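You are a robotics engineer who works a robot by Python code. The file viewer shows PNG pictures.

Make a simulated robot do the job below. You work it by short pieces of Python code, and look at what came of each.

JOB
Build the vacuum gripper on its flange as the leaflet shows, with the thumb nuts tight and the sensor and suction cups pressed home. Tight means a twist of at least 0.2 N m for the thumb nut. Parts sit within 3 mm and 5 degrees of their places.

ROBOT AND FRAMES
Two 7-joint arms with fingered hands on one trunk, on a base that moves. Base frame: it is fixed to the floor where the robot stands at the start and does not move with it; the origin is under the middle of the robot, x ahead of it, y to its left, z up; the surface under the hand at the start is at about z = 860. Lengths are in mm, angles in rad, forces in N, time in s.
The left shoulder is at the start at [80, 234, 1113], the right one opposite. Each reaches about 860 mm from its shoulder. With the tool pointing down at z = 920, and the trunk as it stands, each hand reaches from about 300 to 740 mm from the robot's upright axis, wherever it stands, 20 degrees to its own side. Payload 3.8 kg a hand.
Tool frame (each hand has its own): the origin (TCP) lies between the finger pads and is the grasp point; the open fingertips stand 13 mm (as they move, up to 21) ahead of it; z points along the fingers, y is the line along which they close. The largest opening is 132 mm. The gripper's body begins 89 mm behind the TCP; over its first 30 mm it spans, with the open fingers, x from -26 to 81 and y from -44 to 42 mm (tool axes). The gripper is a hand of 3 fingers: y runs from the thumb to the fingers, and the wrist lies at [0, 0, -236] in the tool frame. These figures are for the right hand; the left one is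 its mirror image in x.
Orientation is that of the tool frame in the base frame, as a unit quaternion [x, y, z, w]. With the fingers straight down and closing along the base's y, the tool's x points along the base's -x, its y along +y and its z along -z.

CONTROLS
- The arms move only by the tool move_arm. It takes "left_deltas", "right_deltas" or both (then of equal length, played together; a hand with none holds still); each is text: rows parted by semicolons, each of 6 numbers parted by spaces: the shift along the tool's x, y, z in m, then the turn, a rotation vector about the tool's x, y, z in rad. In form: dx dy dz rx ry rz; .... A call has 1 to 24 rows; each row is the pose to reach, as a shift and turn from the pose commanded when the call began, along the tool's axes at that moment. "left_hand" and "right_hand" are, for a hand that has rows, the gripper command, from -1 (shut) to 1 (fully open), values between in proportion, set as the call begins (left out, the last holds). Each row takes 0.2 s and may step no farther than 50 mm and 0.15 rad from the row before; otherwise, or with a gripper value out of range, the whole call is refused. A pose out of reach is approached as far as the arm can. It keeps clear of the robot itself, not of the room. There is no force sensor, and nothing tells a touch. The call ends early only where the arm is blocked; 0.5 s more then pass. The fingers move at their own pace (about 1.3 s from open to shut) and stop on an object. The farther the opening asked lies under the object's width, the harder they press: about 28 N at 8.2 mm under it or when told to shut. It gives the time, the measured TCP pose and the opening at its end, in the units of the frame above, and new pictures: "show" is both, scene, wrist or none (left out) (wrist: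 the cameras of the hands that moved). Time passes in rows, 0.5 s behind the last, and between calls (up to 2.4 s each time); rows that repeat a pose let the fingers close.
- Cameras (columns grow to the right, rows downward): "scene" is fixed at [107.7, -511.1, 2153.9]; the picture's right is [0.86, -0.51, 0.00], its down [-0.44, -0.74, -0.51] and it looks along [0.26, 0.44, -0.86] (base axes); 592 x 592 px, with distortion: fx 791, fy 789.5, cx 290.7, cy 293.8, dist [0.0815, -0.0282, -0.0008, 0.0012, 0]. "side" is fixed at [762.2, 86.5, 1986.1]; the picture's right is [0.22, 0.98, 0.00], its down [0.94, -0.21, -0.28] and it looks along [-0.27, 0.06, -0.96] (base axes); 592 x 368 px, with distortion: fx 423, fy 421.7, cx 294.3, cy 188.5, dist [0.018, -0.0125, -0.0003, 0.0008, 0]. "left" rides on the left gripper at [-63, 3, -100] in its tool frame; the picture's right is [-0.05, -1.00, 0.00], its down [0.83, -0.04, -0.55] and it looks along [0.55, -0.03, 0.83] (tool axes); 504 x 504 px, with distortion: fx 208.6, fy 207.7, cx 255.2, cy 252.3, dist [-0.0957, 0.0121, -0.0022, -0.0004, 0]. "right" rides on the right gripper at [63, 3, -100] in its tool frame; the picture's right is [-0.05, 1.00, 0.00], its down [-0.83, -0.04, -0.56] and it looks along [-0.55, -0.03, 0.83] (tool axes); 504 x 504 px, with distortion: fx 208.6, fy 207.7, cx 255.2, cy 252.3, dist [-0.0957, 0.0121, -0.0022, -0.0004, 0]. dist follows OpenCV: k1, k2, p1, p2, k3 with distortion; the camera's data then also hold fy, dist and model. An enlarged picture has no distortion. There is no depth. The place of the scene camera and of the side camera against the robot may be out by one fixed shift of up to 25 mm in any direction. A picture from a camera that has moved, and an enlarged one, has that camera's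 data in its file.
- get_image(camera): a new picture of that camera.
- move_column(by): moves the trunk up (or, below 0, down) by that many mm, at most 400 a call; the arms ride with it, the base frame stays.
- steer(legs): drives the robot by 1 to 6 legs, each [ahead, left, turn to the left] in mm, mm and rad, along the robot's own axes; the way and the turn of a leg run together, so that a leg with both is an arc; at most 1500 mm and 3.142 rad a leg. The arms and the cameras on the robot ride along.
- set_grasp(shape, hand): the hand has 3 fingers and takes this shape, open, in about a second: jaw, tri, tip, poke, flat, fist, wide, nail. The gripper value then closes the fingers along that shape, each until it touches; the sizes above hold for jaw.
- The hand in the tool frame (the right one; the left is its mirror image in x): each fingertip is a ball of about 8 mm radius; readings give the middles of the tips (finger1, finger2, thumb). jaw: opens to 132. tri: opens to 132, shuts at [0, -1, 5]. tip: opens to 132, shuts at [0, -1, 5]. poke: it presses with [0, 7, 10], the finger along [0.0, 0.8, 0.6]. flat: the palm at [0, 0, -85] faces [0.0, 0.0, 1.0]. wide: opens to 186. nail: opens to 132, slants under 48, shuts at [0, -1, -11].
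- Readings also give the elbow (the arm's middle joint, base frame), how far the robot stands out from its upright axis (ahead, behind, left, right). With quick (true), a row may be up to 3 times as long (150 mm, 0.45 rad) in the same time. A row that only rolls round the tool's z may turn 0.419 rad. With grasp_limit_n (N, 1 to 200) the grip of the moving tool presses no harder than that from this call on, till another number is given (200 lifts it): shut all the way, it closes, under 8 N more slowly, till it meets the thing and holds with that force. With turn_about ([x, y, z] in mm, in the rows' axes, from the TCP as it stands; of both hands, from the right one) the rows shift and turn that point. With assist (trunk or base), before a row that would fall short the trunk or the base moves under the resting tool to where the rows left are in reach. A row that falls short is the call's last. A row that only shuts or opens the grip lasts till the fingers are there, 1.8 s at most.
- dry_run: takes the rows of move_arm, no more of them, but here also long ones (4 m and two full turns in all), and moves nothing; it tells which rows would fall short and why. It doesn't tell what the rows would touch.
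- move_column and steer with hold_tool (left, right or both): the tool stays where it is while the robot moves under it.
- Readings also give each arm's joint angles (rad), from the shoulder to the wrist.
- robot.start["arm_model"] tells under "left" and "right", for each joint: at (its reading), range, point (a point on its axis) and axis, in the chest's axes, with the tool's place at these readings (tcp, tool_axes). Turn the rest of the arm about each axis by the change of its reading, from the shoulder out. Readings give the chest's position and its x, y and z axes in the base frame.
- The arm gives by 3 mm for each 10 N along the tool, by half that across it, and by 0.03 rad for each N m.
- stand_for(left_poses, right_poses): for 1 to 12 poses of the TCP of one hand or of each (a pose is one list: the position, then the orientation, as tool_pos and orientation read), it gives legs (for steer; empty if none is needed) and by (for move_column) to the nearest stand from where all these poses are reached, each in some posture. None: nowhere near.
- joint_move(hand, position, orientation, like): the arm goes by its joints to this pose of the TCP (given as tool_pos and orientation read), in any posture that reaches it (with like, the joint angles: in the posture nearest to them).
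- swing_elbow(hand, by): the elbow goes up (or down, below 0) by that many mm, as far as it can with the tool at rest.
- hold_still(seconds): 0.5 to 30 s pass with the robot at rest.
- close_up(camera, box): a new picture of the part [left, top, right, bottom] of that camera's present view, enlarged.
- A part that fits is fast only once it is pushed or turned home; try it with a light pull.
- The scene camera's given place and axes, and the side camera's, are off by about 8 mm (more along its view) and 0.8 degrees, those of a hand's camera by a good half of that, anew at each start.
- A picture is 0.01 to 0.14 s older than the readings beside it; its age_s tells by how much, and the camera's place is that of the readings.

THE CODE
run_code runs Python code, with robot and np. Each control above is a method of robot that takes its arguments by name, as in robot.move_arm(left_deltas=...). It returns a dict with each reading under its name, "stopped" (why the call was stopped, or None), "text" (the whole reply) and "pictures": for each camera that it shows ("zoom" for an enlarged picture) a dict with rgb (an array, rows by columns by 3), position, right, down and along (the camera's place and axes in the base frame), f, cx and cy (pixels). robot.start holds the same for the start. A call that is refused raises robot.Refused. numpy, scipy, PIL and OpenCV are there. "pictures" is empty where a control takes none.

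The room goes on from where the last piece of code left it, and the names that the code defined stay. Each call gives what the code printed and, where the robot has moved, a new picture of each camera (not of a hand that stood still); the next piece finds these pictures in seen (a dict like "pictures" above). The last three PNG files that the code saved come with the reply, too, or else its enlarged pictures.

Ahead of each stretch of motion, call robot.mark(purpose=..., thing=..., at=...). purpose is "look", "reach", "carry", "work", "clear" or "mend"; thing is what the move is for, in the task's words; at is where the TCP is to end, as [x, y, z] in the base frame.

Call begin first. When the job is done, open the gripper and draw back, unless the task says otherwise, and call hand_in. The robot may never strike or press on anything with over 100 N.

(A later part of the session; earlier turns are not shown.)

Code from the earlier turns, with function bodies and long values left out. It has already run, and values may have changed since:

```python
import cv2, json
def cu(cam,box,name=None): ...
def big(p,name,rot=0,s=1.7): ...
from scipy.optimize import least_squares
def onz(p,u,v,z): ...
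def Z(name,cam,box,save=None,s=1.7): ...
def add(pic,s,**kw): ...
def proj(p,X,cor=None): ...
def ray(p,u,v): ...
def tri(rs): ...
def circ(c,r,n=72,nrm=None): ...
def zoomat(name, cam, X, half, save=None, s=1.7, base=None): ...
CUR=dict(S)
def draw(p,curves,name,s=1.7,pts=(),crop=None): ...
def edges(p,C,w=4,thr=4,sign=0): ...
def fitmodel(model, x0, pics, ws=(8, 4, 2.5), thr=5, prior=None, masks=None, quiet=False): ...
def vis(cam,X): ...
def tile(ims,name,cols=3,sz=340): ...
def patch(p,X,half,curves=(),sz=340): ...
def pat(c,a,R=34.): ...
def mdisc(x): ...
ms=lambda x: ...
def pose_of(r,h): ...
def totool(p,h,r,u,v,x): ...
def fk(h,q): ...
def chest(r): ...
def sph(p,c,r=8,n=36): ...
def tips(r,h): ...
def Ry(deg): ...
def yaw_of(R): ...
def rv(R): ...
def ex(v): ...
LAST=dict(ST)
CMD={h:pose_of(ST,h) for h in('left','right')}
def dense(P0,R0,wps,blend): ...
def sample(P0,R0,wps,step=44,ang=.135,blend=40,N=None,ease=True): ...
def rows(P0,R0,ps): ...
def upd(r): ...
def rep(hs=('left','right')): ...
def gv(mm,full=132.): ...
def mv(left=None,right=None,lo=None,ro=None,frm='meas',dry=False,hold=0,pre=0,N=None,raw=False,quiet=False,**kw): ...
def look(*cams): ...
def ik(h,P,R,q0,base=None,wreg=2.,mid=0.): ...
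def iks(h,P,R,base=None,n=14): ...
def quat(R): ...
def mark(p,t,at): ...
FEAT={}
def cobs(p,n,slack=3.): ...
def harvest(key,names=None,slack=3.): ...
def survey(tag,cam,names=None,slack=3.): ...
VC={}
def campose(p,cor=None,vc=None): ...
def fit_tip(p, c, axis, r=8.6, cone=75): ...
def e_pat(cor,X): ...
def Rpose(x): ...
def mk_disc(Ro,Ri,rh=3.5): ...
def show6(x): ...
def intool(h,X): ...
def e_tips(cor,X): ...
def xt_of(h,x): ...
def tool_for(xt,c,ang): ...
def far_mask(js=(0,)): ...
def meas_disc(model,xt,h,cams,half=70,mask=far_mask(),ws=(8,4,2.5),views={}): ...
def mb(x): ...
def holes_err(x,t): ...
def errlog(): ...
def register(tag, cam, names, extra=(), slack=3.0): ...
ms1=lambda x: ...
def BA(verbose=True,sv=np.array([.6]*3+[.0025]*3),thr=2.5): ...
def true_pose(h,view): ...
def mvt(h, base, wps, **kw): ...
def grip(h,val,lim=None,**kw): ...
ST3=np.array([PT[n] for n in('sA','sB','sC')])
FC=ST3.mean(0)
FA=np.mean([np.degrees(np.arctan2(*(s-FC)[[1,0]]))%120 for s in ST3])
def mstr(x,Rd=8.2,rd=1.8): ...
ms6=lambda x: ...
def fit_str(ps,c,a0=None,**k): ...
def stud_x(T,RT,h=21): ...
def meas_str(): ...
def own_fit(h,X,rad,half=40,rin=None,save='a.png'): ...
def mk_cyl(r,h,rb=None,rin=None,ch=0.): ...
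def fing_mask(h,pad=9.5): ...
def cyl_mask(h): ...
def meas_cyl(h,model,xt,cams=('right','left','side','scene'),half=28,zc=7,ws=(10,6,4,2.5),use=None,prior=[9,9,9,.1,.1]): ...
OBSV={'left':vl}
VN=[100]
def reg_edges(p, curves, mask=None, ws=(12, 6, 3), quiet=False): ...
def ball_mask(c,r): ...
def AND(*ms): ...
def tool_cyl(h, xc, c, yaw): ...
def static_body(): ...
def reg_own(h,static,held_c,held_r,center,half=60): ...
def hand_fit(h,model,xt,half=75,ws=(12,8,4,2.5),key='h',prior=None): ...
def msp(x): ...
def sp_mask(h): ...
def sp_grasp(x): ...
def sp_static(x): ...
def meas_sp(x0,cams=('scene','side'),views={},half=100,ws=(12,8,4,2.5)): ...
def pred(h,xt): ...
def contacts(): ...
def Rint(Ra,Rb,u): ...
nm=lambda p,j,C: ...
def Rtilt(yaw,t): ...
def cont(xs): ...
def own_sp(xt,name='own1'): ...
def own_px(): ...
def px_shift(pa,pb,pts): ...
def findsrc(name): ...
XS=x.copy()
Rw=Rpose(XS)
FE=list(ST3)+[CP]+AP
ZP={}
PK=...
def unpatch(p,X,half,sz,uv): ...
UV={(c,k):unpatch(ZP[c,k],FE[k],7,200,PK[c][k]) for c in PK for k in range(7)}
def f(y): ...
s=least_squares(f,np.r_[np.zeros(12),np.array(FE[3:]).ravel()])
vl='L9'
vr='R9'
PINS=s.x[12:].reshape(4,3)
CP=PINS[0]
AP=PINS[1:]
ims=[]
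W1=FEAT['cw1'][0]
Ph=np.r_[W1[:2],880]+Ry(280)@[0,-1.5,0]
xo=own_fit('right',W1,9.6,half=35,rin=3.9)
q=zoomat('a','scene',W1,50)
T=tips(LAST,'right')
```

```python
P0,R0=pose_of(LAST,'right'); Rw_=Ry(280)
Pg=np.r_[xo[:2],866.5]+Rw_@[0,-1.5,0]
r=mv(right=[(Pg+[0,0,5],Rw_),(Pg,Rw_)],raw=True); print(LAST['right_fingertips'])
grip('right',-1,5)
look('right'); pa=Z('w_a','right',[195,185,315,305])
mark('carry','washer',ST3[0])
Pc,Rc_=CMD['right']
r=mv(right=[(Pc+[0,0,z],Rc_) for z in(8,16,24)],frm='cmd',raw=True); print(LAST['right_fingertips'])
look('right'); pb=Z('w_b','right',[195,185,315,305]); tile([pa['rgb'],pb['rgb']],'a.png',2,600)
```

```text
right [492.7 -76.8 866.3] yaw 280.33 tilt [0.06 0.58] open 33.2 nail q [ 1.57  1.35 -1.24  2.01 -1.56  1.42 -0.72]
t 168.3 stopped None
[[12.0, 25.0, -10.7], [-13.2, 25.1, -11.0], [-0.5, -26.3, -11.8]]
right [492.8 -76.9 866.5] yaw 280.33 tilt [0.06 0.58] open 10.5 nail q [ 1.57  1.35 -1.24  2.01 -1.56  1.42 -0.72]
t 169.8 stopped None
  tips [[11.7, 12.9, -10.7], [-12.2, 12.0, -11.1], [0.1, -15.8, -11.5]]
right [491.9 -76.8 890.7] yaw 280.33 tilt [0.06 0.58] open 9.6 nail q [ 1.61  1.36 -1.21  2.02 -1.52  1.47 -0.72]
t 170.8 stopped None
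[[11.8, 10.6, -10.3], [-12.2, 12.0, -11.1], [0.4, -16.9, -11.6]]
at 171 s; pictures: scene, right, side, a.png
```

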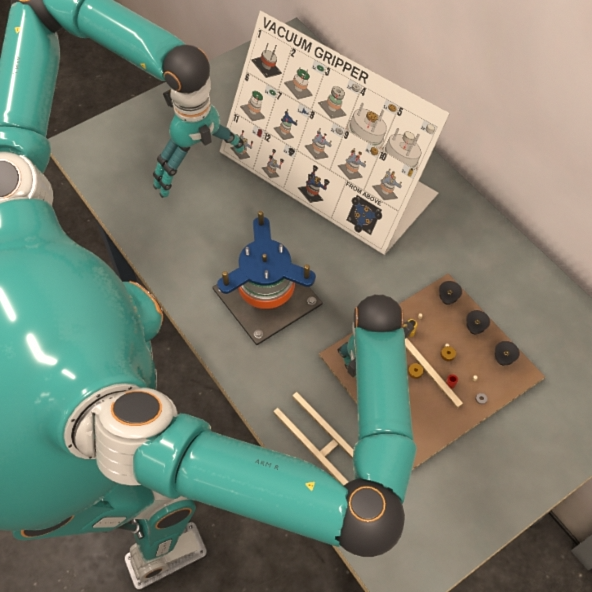

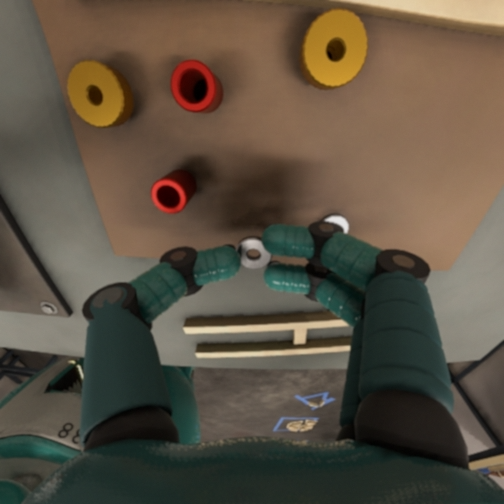

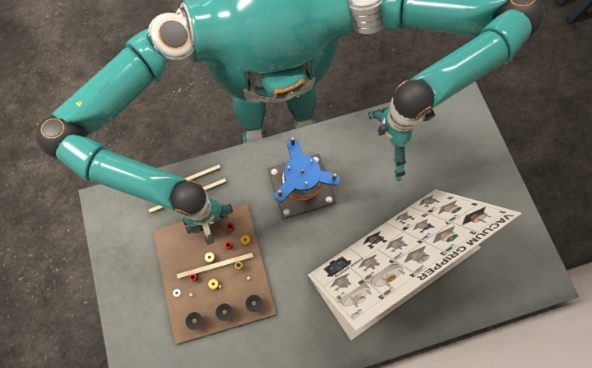

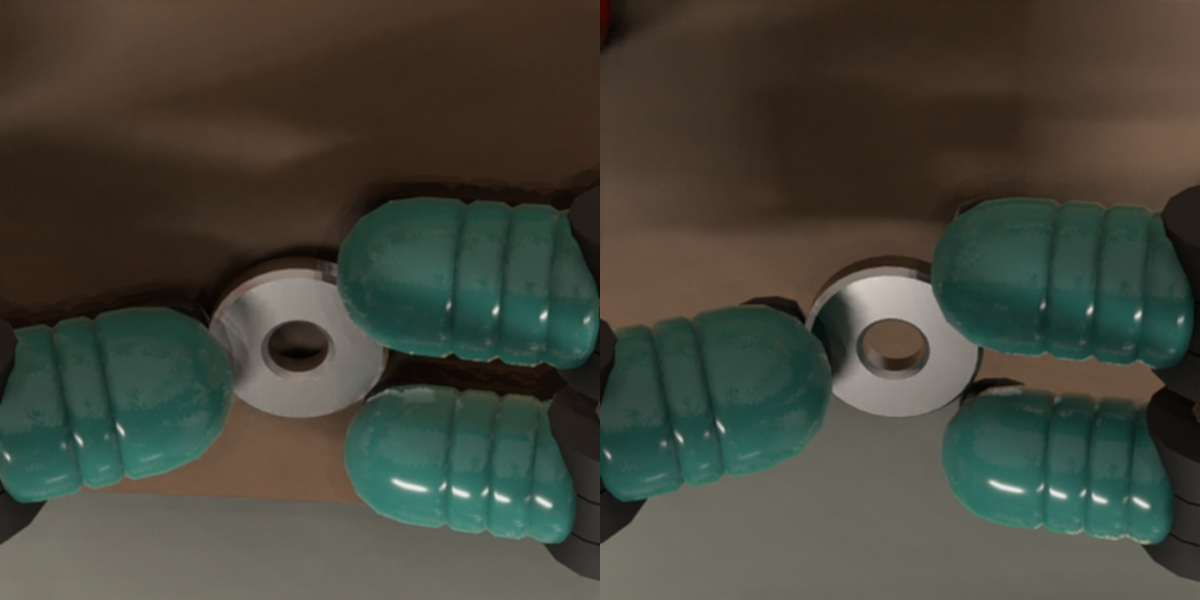

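```python
mw=mk_cyl(9.9,4,rin=4.0,ch=.5)
xt=(np.array([0,-1.3,-7.6]),np.array([0,0,-1.]))
x,ps,xt=meas_cyl('right',mw,xt,cams=('right',),half=16,zc=2,prior=[9,9,.01,.03,.03])
Pt,Rt=tool_cyl('right',(xt[0],np.array([0,0,-1.])),ST3[0]+[0,0,4+4],305)
P0,R0=pose_of(LAST,'right')
mark('carry','washer',Pt)
r=mv(right=[([488,-10,1010],Ry(288)),([478,110,1046],Ry(300)),(Pt+[0,0,30],Rt),(Pt,Rt)],blend=28,step=36)
x,ps,xt2=meas_cyl('right',mw,xt,half=18,zc=4,prior=[9,9,9,.06,.06])
print('err',(x[:3]-[0,0,4]-ST3[0]).round(2))
```

```text
n 20 med 0.08 [491.2  -75.35 898.31] tilt [-7.2 -0.2] in tool [-0.4 -1.6 -7.6]
right [ 474.9  181.2 1001.2] yaw 305.06 tilt [ 0.4  -0.12] open 9.6 nail q [ 2.03  0.68 -1.18  1.72 -1.38  1.7  -0.67]
t 173.6 stopped None
   n 142 med 0.5 [ 474.08  182.47 1007.62] tilt [-3.4  1.6] in tool [ 0.1 -1.5 -6.4]
err [ 2.15  2.06 -0.52]
at 174 s; pictures: scene, right, side, a.png
```

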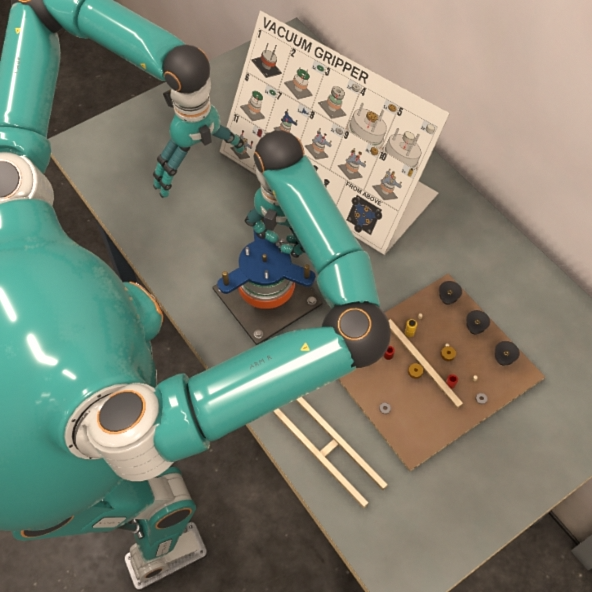

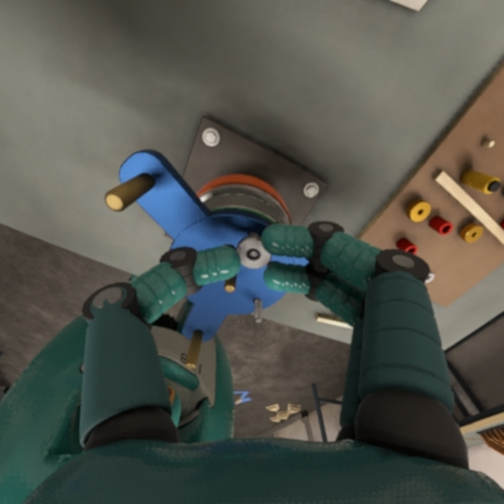

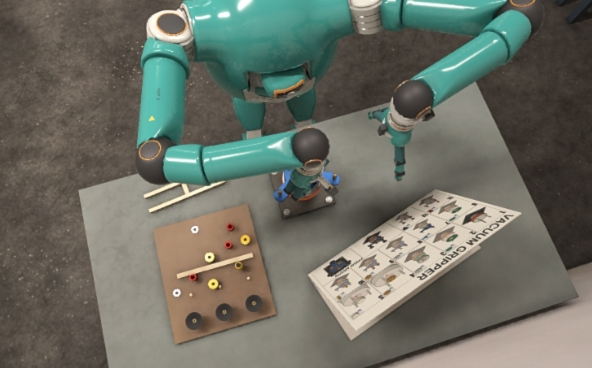

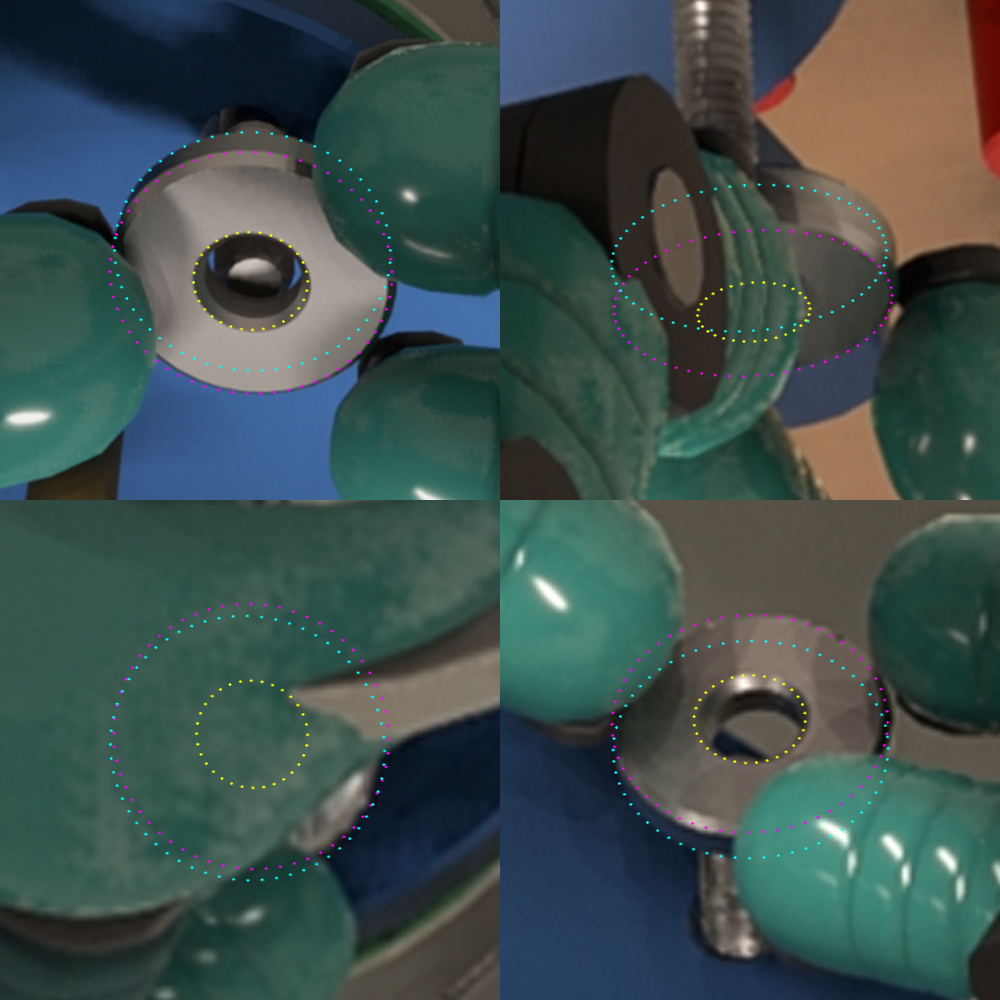

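```python
P0,R0=pose_of(LAST,'right'); d=np.array([-2.1,-1.8,0])
r=mv(right=[(P0+[0,0,2]+d*.3,R0),(P0+d+[0,0,2],R0)],raw=True)
x,ps,xt2=meas_cyl('right',mw,xt2,cams=('right','left','scene'),half=18,zc=4,prior=[9,9,9,.06,.06])
print('err',(x[:3]-[0,0,4]-ST3[0]).round(2))
tile([patch(q,x[:3]-[0,0,4],18,mw(x)+[circ(ST3[0],1.75,12)],500) for q in ps],'a.png',3,500)
```

```text
right [ 472.3  178.3 1003.2] yaw 304.80 tilt [ 0.03 -0.47] open 9.5 nail q [ 2.03  0.69 -1.18  1.73 -1.37  1.71 -0.67]
t 174.4 stopped None
   n 77 med 0.28 [ 472.25  180.37 1010.04] tilt [-6.4 -3.1] in tool [ 1.1 -1.7 -6.9]
err [ 0.32 -0.03  1.9 ]
at 174 s; pictures: scene, side, a.png
```

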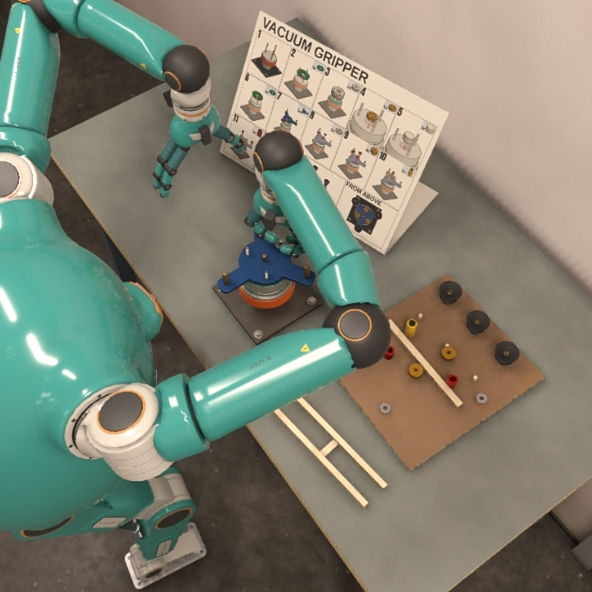

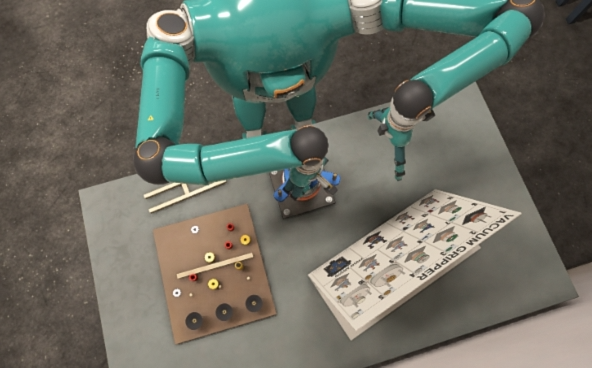

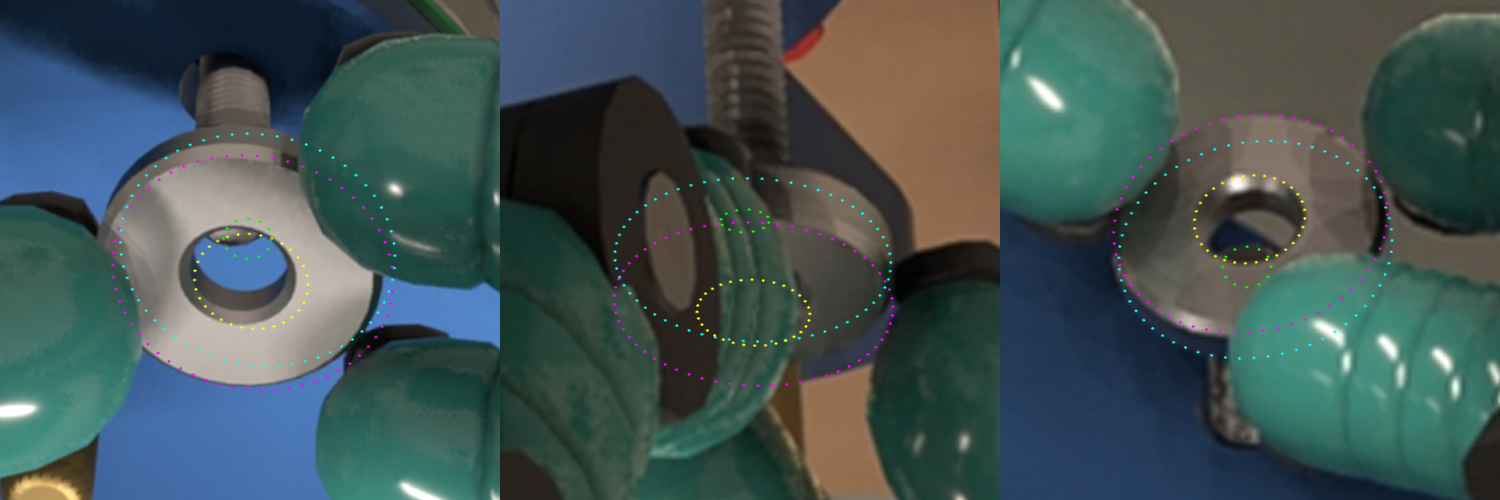

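```python
Pc,Rc_=CMD['right']
r=mv(right=[(Pc+[0,0,-z],Rc_) for z in(1.5,3.5,6,9,13,16)],frm='cmd',raw=True); print(LAST['right_fingertips'])
def peek(X,half=22,cams=('right','left','scene'),curves=(),name='a.png'):
    look('right','left'); ims=[]
    for c in cams:
        q=zoomat('pk'+c,c,X,half+6); q['view']=OBSV.get(c); ims.append(patch(q,X,half,curves,480))
    tile(ims,name,len(cams) if len(cams)<4 else 2,480)
peek(ST3[0]-[0,0,8])
```

```text
right [471.7 179.3 986.6] yaw 304.81 tilt [ 0.06 -0.58] open 9.5 nail q [ 2.    0.68 -1.19  1.74 -1.4   1.69 -0.66]
t 175.9 stopped None
[[12.5, 10.6, -11.4], [-12.6, 11.7, -11.5], [0.4, -16.9, -11.6]]
at 176 s; pictures: scene, right, side, a.png
```

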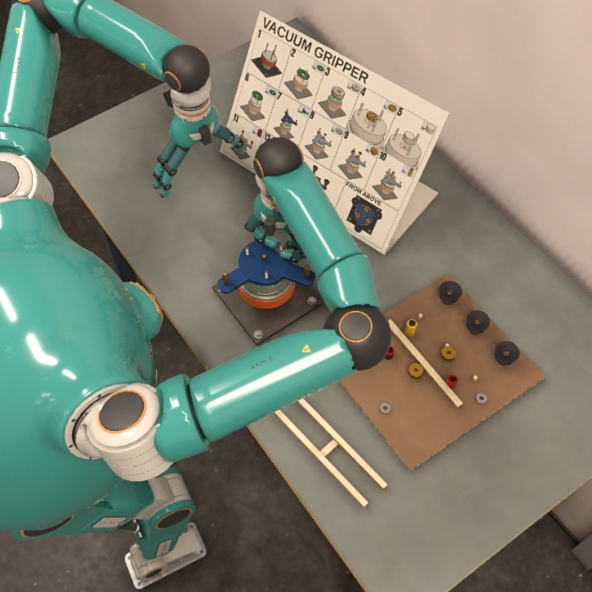

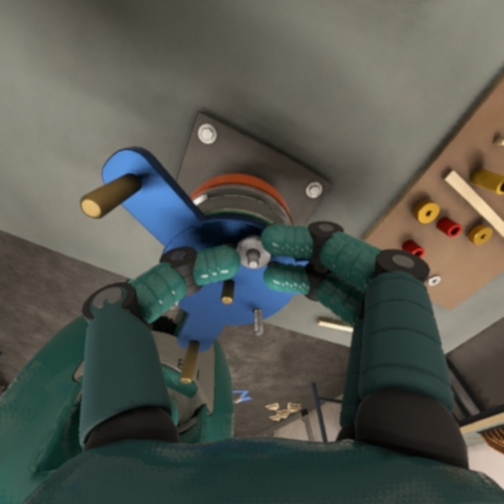

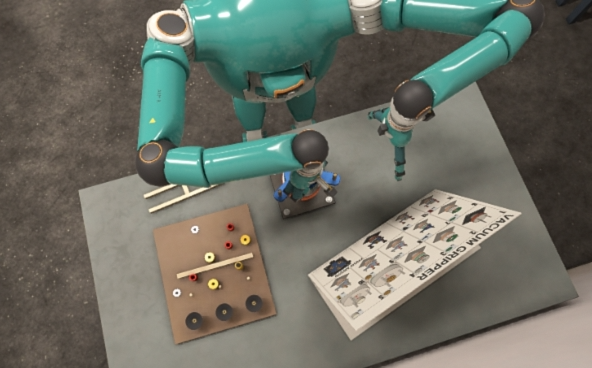

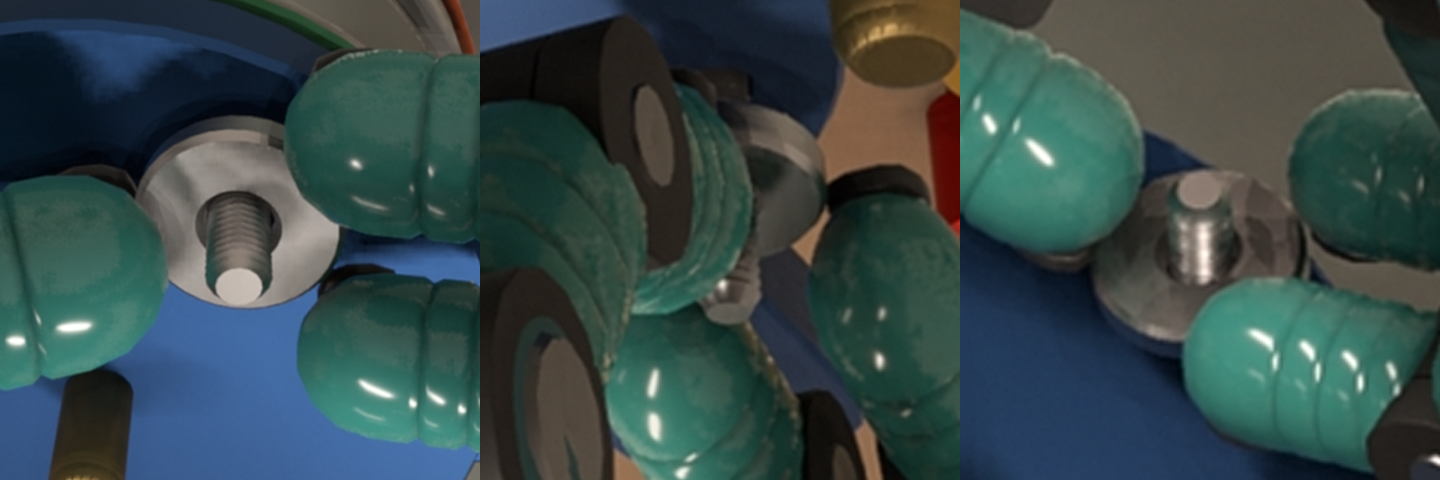

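```python
W2=FEAT['cw2'][0]
P0,R0=pose_of(LAST,'right')
mark('clear','washer',P0+[0,0,45])
r=mv(right=[(P0,R0),(P0+[0,0,2],R0)],raw=True,ro=gv(30),quiet=True)
Ph=np.r_[W2[:2],880]+Ry(280)@[0,-1.5,0]
mark('reach','washer',np.r_[Ph[:2],867])
r=mv(right=[(P0+[0,0,56],R0),([488,60,1040],Ry(298)),(Ph+[0,12,60],Ry(282)),(Ph,Ry(280))],ro=gv(34),blend=30)
print('landing',pose_of(LAST,'right')[0]-Ph,LAST['right_fingertips'])
xo=own_fit('right',W2,9.6,half=35,rin=3.9,save='b.png'); print(xo[:3]-W2)
peek(ST3[0]-[0,0,10],cams=('left','scene','side'),curves=[circ(np.r_[ST3[0][:2],989.2],9.5,30)])
```

```text
right [ 501.3 -123.6  880. ] yaw 280.10 tilt [-0.13  0.22] open 32.2 nail q [ 1.57  1.46 -1.21  1.96 -1.5   1.44 -0.86]
t 180.3 stopped None
landing [-0.1353275  -0.52782095  0.        ] [[11.8, 24.5, -10.2], [-11.9, 25.0, -10.6], [-0.4, -26.5, -11.8]]
seen [ 502.67 -124.68  874.12    9.25] in tool [1.17 1.33 5.87]
[ 0.9775461  -0.13102011  0.00000097]
at 180 s; pictures: scene, right, side, b.png, a.png
```

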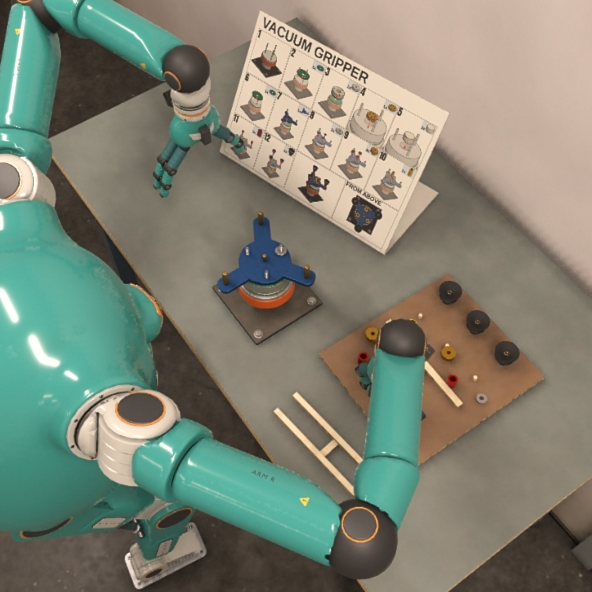

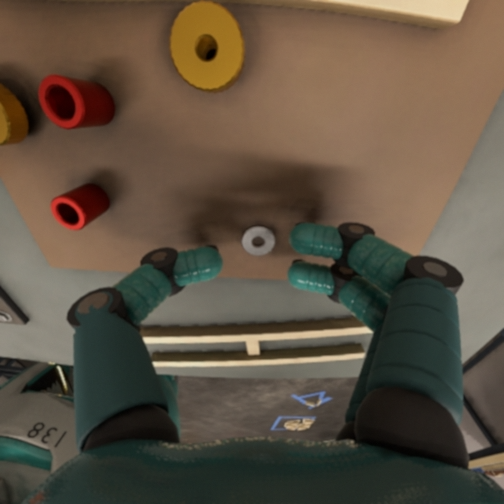

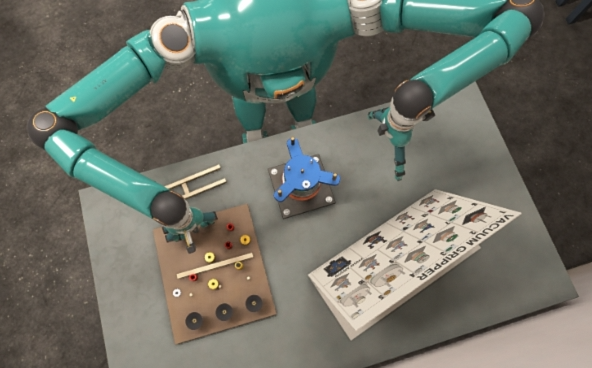

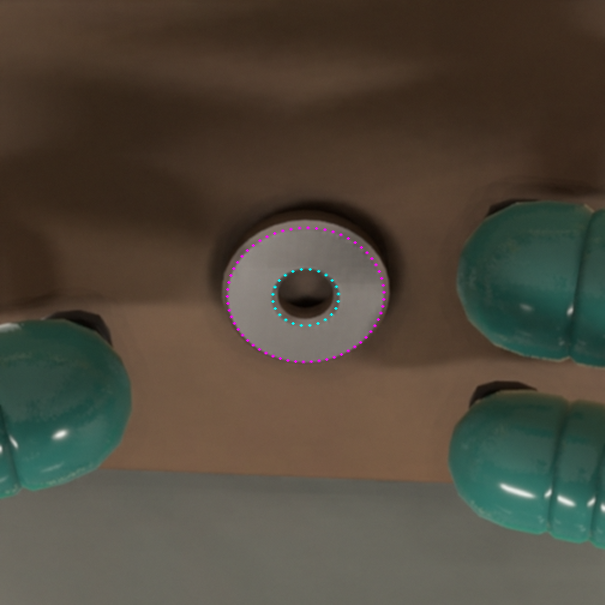

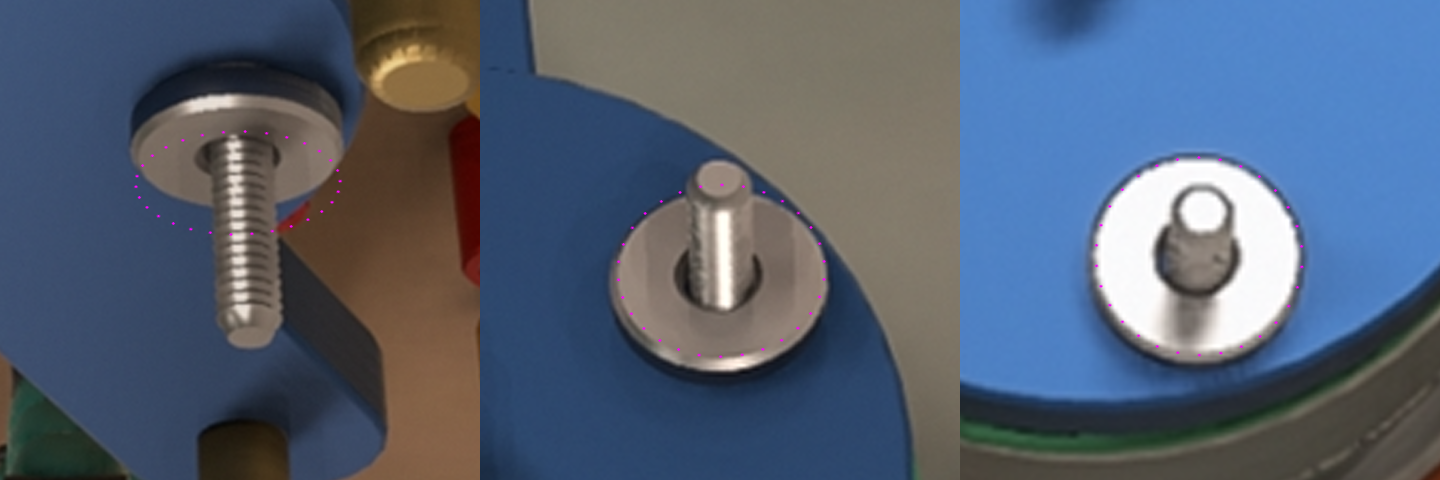

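```python
FX=np.r_[ST3,PINS]
def cut(p,uv,s,sz):
    M=np.array([[s,0,sz/2-s*uv[0]],[0,s,sz/2-s*uv[1]]]); return cv2.warpAffine(p['rgb'],M,(sz,sz),flags=cv2.INTER_CUBIC)
def pscale(p,X): o,R=campose(p); return p['f']/((np.array(X)-o)@R.T)[2]
# reference picture: whole spider as seen from the parked left hand
def solve_view(p,X,U,sig):
    VN[0]+=1; v='e%d'%VN[0]; q=dict(p); q['view']=v; sg=np.array([1.2]*3+[.004]*3)
    def f(d):
        o,R=campose(q,None,{v:d}); Y=(X-o)@R.T; return np.r_[((q['f']*Y[:,:2]/Y[:,2:]+[q['cx'],q['cy']]-U)/sig).ravel(),d/sg]
    s=least_squares(f,np.zeros(6),loss='soft_l1',x_scale=sg); s=least_squares(f,s.x,loss='cauchy',x_scale=sg); VC[v]=s.x
    return v,np.linalg.norm(s.fun[:-6].reshape(-1,2),axis=1)*sig
LBOX=[165,290,305,430]
look('left'); ref=Z('Lref','left',LBOX); ref['view']=None
XX=[];UU=[]
for k in range(7):
    p0=ZP['left',k]; t=cut(p0,UV['left',k],8/pscale(p0,FX[k]),64); u=proj(ref,FX[k])[0]; s=8/pscale(ref,FX[k]); w=cut(ref,u,s,160)
    m=cv2.matchTemplate(w,t,cv2.TM_CCOEFF_NORMED); j,i=np.unravel_index(m.argmax(),m.shape); print(k,round(m.max(),2),i-48,j-48)
    if m.max()>.8: XX.append(FX[k]); UU.append(u+np.array([i-48,j-48])/s)
v,res=solve_view(ref,np.array(XX),np.array(UU),.4); print(VC[v].round(4),res.round(2)); ref['view']=v
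def set_ref(ref):
    g=cv2.cvtColor(ref['rgb'],cv2.COLOR_RGB2GRAY); mask=np.zeros_like(g)
    hull=cv2.convexHull(proj(ref,np.r_[circ(np.r_[FC[:2],975],50,24),*[circ(np.r_[a[:2],z],17,12) for a in AP for z in(975,1019)]]).astype(np.int32)); cv2.fillConvexPoly(mask,hull,255)
    b=ref['rgb'].astype(int); blue=((b[...,2]>b[...,0]+25)).astype(np.uint8); mask&=cv2.dilate(blue*255,np.ones((9,9),np.uint8))
    for X in FX: cv2.circle(mask,tuple(int(t) for t in proj(ref,X)[0]),10,255,-1)
    pts=cv2.goodFeaturesToTrack(g,120,.02,6,mask=mask); global LREF
    LREF=(g,pts,np.array([onz(ref,u,w,990) for u,w in pts[:,0]]),ref)
set_ref(ref)
def rereg(quiet=False):
    look('left'); p=Z('Lnew','left',LBOX); g=cv2.cvtColor(p['rgb'],cv2.COLOR_RGB2GRAY); g0,pts,X,_=LREF
    q,st,err=cv2.calcOpticalFlowPyrLK(g0,g,pts,None,winSize=(15,15),maxLevel=2); q2,st2,_=cv2.calcOpticalFlowPyrLK(g,g0,q,None,winSize=(15,15),maxLevel=2)
    ok=(st[:,0]>0)&(np.linalg.norm((q2-pts)[:,0],axis=1)<.3)&(err[:,0]<14); d=(q-pts)[ok,0]; md=np.median(d,0); ok[np.where(ok)[0][np.linalg.norm(d-md,axis=1)>2.5]]=False
    v,res=solve_view(p,X[ok],q[ok,0].astype(float),.3); OBSV['left']=v
    if not quiet: print('  left view: n',ok.sum(),'shift',md.round(1),'res',np.median(res).round(2))
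    return v
rereg(); draw(ref,[circ(X,2,10) for X in FX]+[LREF[2]],'a.png',2);
```

```text
0 0.96 0 -3
1 0.96 0 -3
2 0.97 0 -3
3 0.99 -1 -4
4 0.9 -4 -5
5 0.99 1 -3
6 0.91 -2 -5
[ 0.2666  0.2259 -1.1285 -0.0013 -0.0006 -0.0015] [0.75 0.27 0.18 0.14 0.51 0.12 0.21]
  left view: n 74 shift [-0.  0.] res 0.27
at 180 s; pictures: a.png
```

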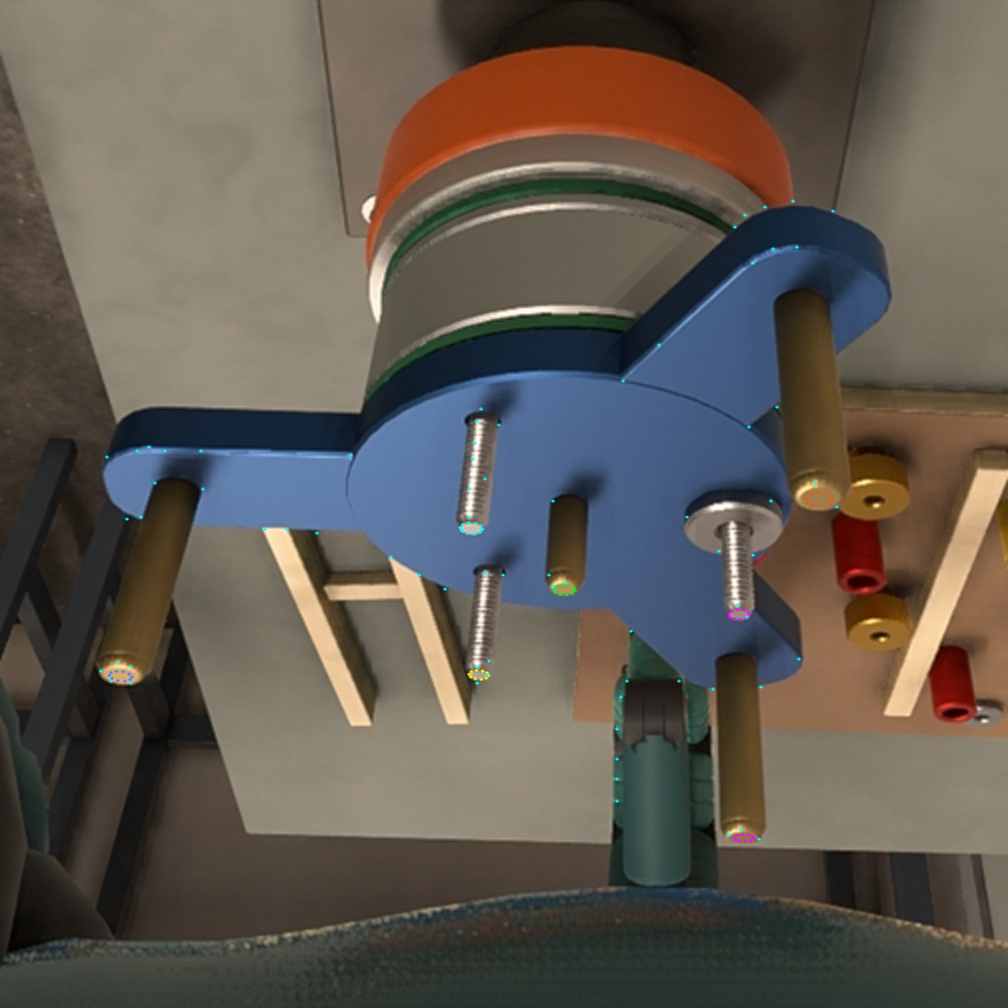

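```python
def sil(p,c,r,z0,z1,n=14):
    o,_=campose(p); v=np.r_[np.array(c[:2])-o[:2],0]; v/=np.linalg.norm(v); t=np.array([-v[1],v[0],0]); z=np.linspace(z0,z1,n)
    A=np.array([[c[0],c[1],q] for q in z]); return np.r_[A+r*t,A[::-1]-r*t]
STATE={'pins':[1,1,1],'cp':1,'studs':[1,1,1]}
def statics(p):
    out=[]
    def add(C,kind):
        m=np.ones(len(C),bool); o,_=campose(p); far=((o-C)*(C-C.mean(0))).sum(1)<0
        if kind=='sil': n=len(C)//2; m[[0,n-1,n,-1]]=False
        if kind=='far': m=far
        out.append((C,m))
    for k,a in enumerate(AP):
        if STATE['pins'][k]: add(sil(p,a,4.5,990,1014),'sil'); add(circ(a,3.35,24),'far')
    if STATE['cp']: add(sil(p,CP,3.8,988,997.5,8),'sil'); add(circ(CP,2.5,20),'far')
    for k,a in enumerate(ST3):
        if STATE['studs'][k]: add(sil(p,a,2.9,992,1001,8),'sil'); add(circ(a,1.95,16),'far')
    C=circ(np.r_[CP[:2],985.2],45.2,120); a=(np.arange(120)*3-FA)%120; o,_=campose(p); out.append((C,(abs(a-60)>24)&(((o-C)*(C-C.mean(0))).sum(1)<0)))
    return out
def reg_static(p,mask,ws=(9,5,3),quiet=False):
    VN[0]+=1; v='e%d'%VN[0]; p['view']=v; VC[v]=np.zeros(6); sg=np.array([.8]*3+[.003]*3)
    for w in ws:
        E=[]
        for C,m in statics(p):
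            q,N,ok=edges(p,C,w,6); E.append((C,q,N,ok&m&mask(p,C)))
        def f(d):
            VC[v]=d; r=np.concatenate([((proj(p,C)-q)*N).sum(1)[ok] for C,q,N,ok in E]); return np.r_[np.sign(r)*np.sqrt(np.log1p((r/.6)**2))*.6,d/sg]
        s=least_squares(f,VC[v],x_scale=sg); VC[v]=s.x
    if not quiet: print('  own view: n',len(s.fun)-6,s.x[:3].round(2),np.degrees(s.x[3:]).round(2))
    return v
def meas(model,xt,target,h,cams=('right','left','scene','side'),half=20,zc=4,rad=12,prior=[9,9,9,.06,.06],use=None,ws=(10,6,4,2.5)):
    rereg(); look('right'); P,R=pose_of(LAST,'right'); c=P+R@xt[0]
    pr=zoomat('regR','right',np.r_[(c[:2]+FC[:2])/2,1000],75); OBSV['right']=reg_static(pr,AND(fing_mask('right',11),ball_mask(c-[0,0,h/2],rad)))
    x,ps,xt2=meas_cyl('right',model,xt,cams=cams,half=half,zc=zc,prior=prior,use=use,ws=ws)
    b=x[:3]-h*ex([x[3],x[4],0])[:,2]; print('bottom - target',(b-target).round(2))
    tile([patch(q,x[:3]-[0,0,zc],half,model(x)+[circ(target,1.9,12)],480) for q in ps]+[draw(pr,[C[m] for C,m in statics(pr) if m.any()],None,1)],'a.png',3,480)
    return x,b-target,xt2
Rw_=Ry(280); Pg=np.r_[xo[:2]-[.5,0],866.5]+Rw_@[0,-1.3,0]
r=mv(right=[(Pg+[0,0,5],Rw_),(Pg,Rw_)],raw=True)
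grip('right',-1,5)
look('right'); pa=Z('w_a','right',[195,185,315,305])
mark('carry','washer',ST3[2])
Pc,Rc_=CMD['right']
r=mv(right=[(Pc+[0,0,z],Rc_) for z in(8,16,24)],frm='cmd',raw=True); print(LAST['right_fingertips'])
look('right'); pb=Z('w_b','right',[195,185,315,305]); tile([pa['rgb'],pb['rgb']],'b.png',2,600)
xt=(np.array([0.3,-1.5,-6.8]),np.array([0,0,-1.]))
if 6<LAST['right_opening']<14:
    Pt,Rt=tool_cyl('right',xt,ST3[2]+[0,0,4+6],335); Pt-=[1,1,0]
    r=mv(right=[([475,-30,1010],Ry(300)),([432,95,1046],Ry(328)),(Pt+[0,0,28],Rt),(Pt,Rt)],blend=28,step=38); print('landing',pose_of(LAST,'right')[0]-Pt)
    x,er,xt2=meas(mw,xt,ST3[2],4)
```

```text
right [ 500.9 -121.5  866.4] yaw 279.98 tilt [0.11 0.01] open 32.7 nail q [ 1.55  1.44 -1.22  1.97 -1.54  1.42 -0.85]
t 181.0 stopped None
right [ 500.6 -121.4  865.9] yaw 280.10 tilt [0.1  0.12] open 23.1 nail q [ 1.55  1.44 -1.22  1.97 -1.54  1.41 -0.85]
t 181.7 stopped None
  tips [[11.7, 18.1, -10.8], [-11.5, 18.3, -11.6], [0.1, -20.0, -12.1]]
right [ 501.5 -123.3  889.3] yaw 280.10 tilt [-0.01  0.11] open 0.0 nail q [ 1.58  1.46 -1.19  1.97 -1.5   1.46 -0.86]
t 182.8 stopped None
[[11.9, 6.6, -11.1], [-11.7, 5.8, -10.9], [0.3, -10.2, -12.5]]
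at 183 s; pictures: scene, right, side, b.png
```

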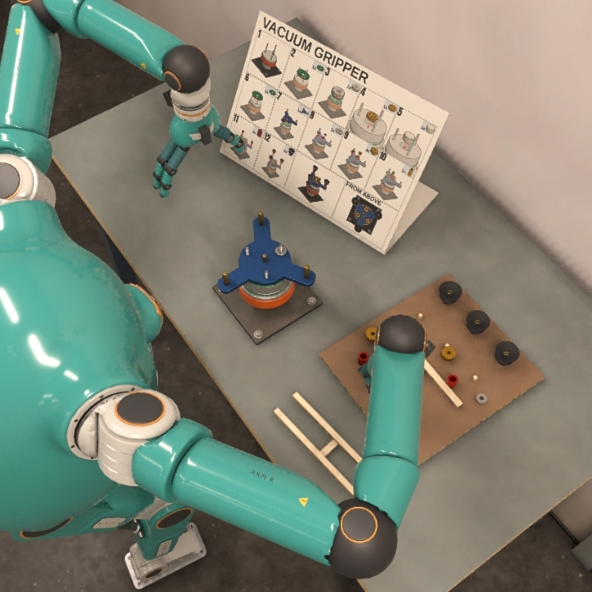

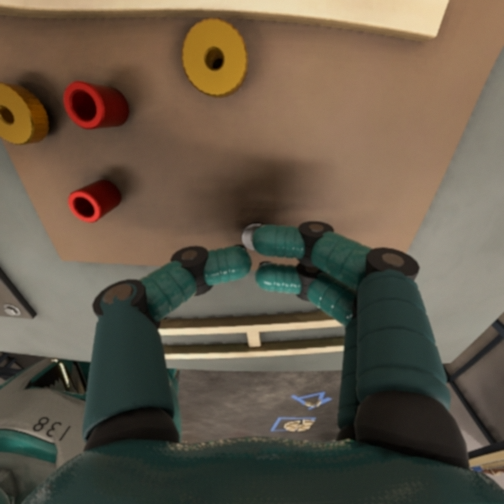

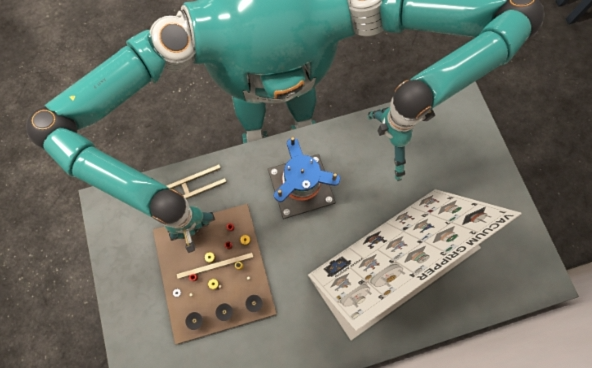

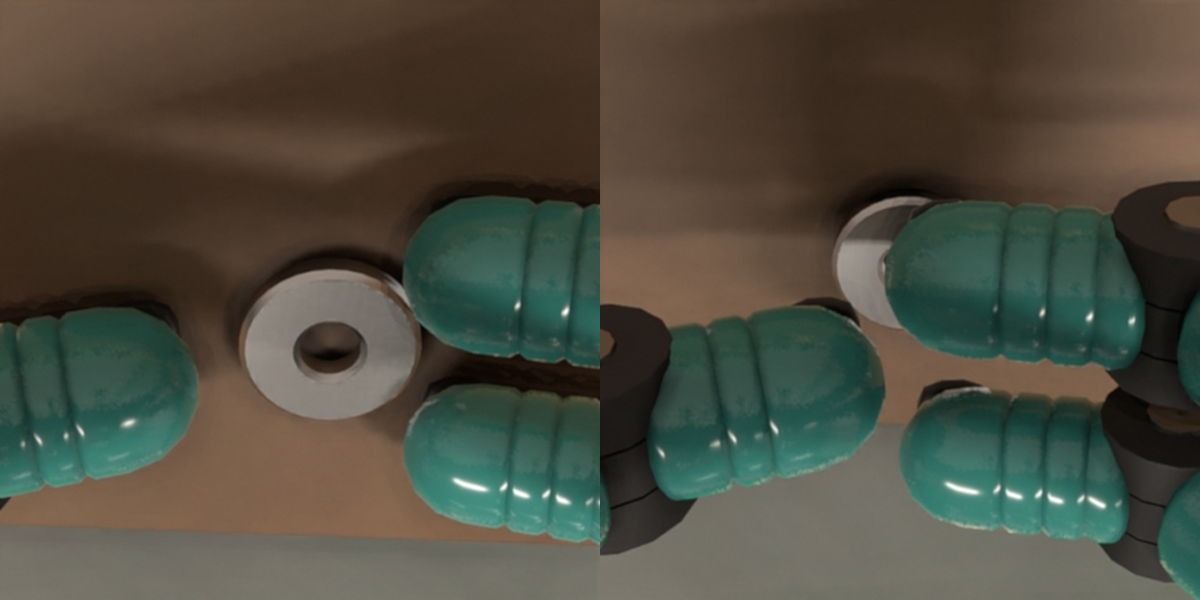

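```python
mark('mend','washer',Pg)
Pc,Rc_=CMD['right']; Pg2=Pc+[0.3,-1.0,-23.6]
r=mv(right=[(Pc+[0,0,-3],Rc_),(Pc+[0,-.5,-9],Rc_),(Pg2+[0,0,6],Rc_),(Pg2,Rc_)],frm='cmd',raw=True,ro=gv(31))
def pinch(lim,expect,n=4,tol=4,h='right'):
    mv(**{h:[CMD[h]]*n},frm='cmd',raw=True,**{h[0]+'o':-1},grasp_limit_n=lim,quiet=True)
    if LAST[h+'_opening']>expect+tol: mv(**{h:[CMD[h]]*3},frm='cmd',raw=True,quiet=True)
    rep([h]); print('  tips',LAST[h+'_fingertips']); return abs(LAST[h+'_opening']-expect)<=tol
ok=pinch(5,10.5,5)
look('right'); pa=Z('w_a','right',[195,185,315,305]); big(pa,'b.png',0,1.2)
```

```text
right [ 502.2 -123.8  864.8] yaw 280.10 tilt [0.1  0.12] open 29.8 nail q [ 1.54  1.44 -1.21  1.96 -1.54  1.42 -0.86]
t 184.1 stopped None
right [ 501.9 -124.   864.7] yaw 280.10 tilt [-0.01  0.11] open 9.6 nail q [ 1.54  1.44 -1.21  1.96 -1.54  1.42 -0.86]
t 185.6 stopped None
  tips [[11.7, 5.9, -10.9], [-11.9, 13.0, -11.1], [1.1, -18.0, -11.4]]
at 186 s; pictures: scene, right, side, b.png
```

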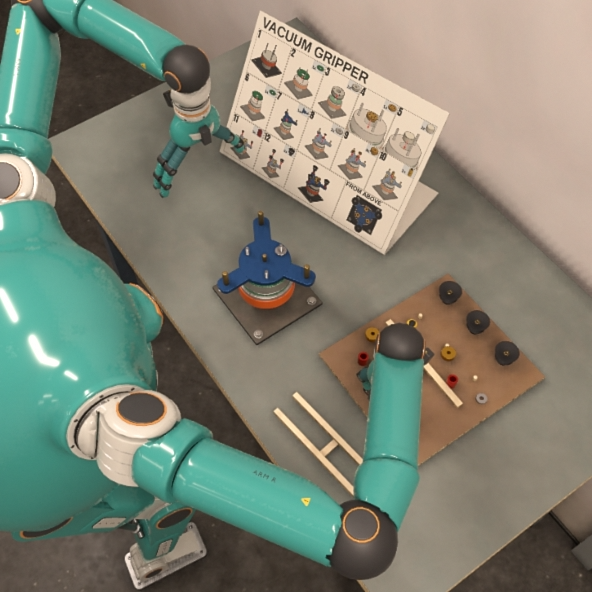

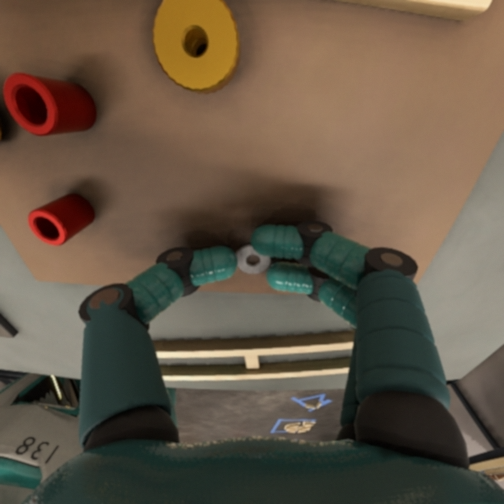

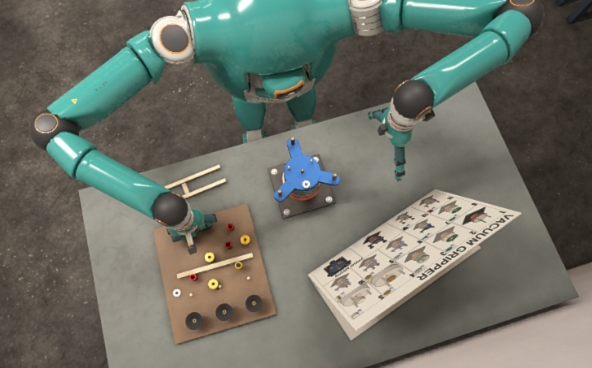

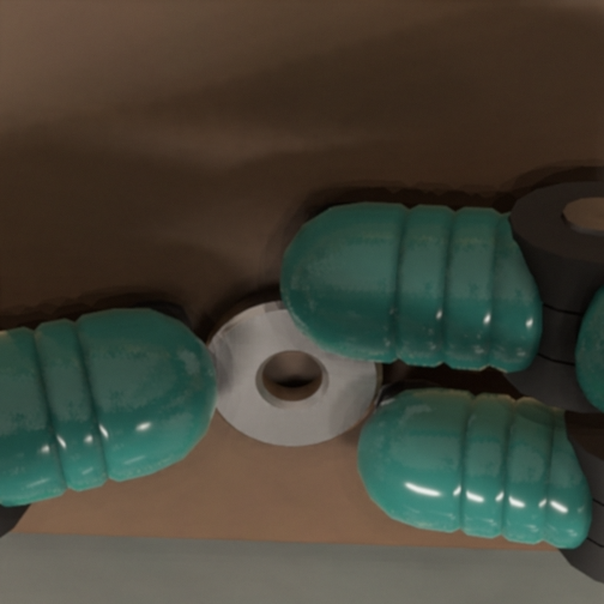

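```python
mark('carry','washer',ST3[2])
Pc,Rc_=CMD['right']
r=mv(right=[(Pc+[0,0,z],Rc_) for z in(8,16,24)],frm='cmd',raw=True); print(LAST['right_fingertips'])
look('right'); pb=Z('w_b','right',[195,185,315,305]); tile([pa['rgb'],pb['rgb']],'b.png',2,600)
print(px_shift(pa,pb,[(244,312)]))
```

```text
right [ 501.4 -122.2  889.9] yaw 280.10 tilt [-0.01  0.11] open 6.6 nail q [ 1.57  1.45 -1.2   1.96 -1.5   1.45 -0.86]
t 186.7 stopped None
[[11.7, 5.0, -12.5], [-12.6, 12.6, -10.2], [0.3, -16.0, -11.9]]
[(np.int64(9), np.int64(0), 0.84)]
at 187 s; pictures: scene, right, side, b.png
```

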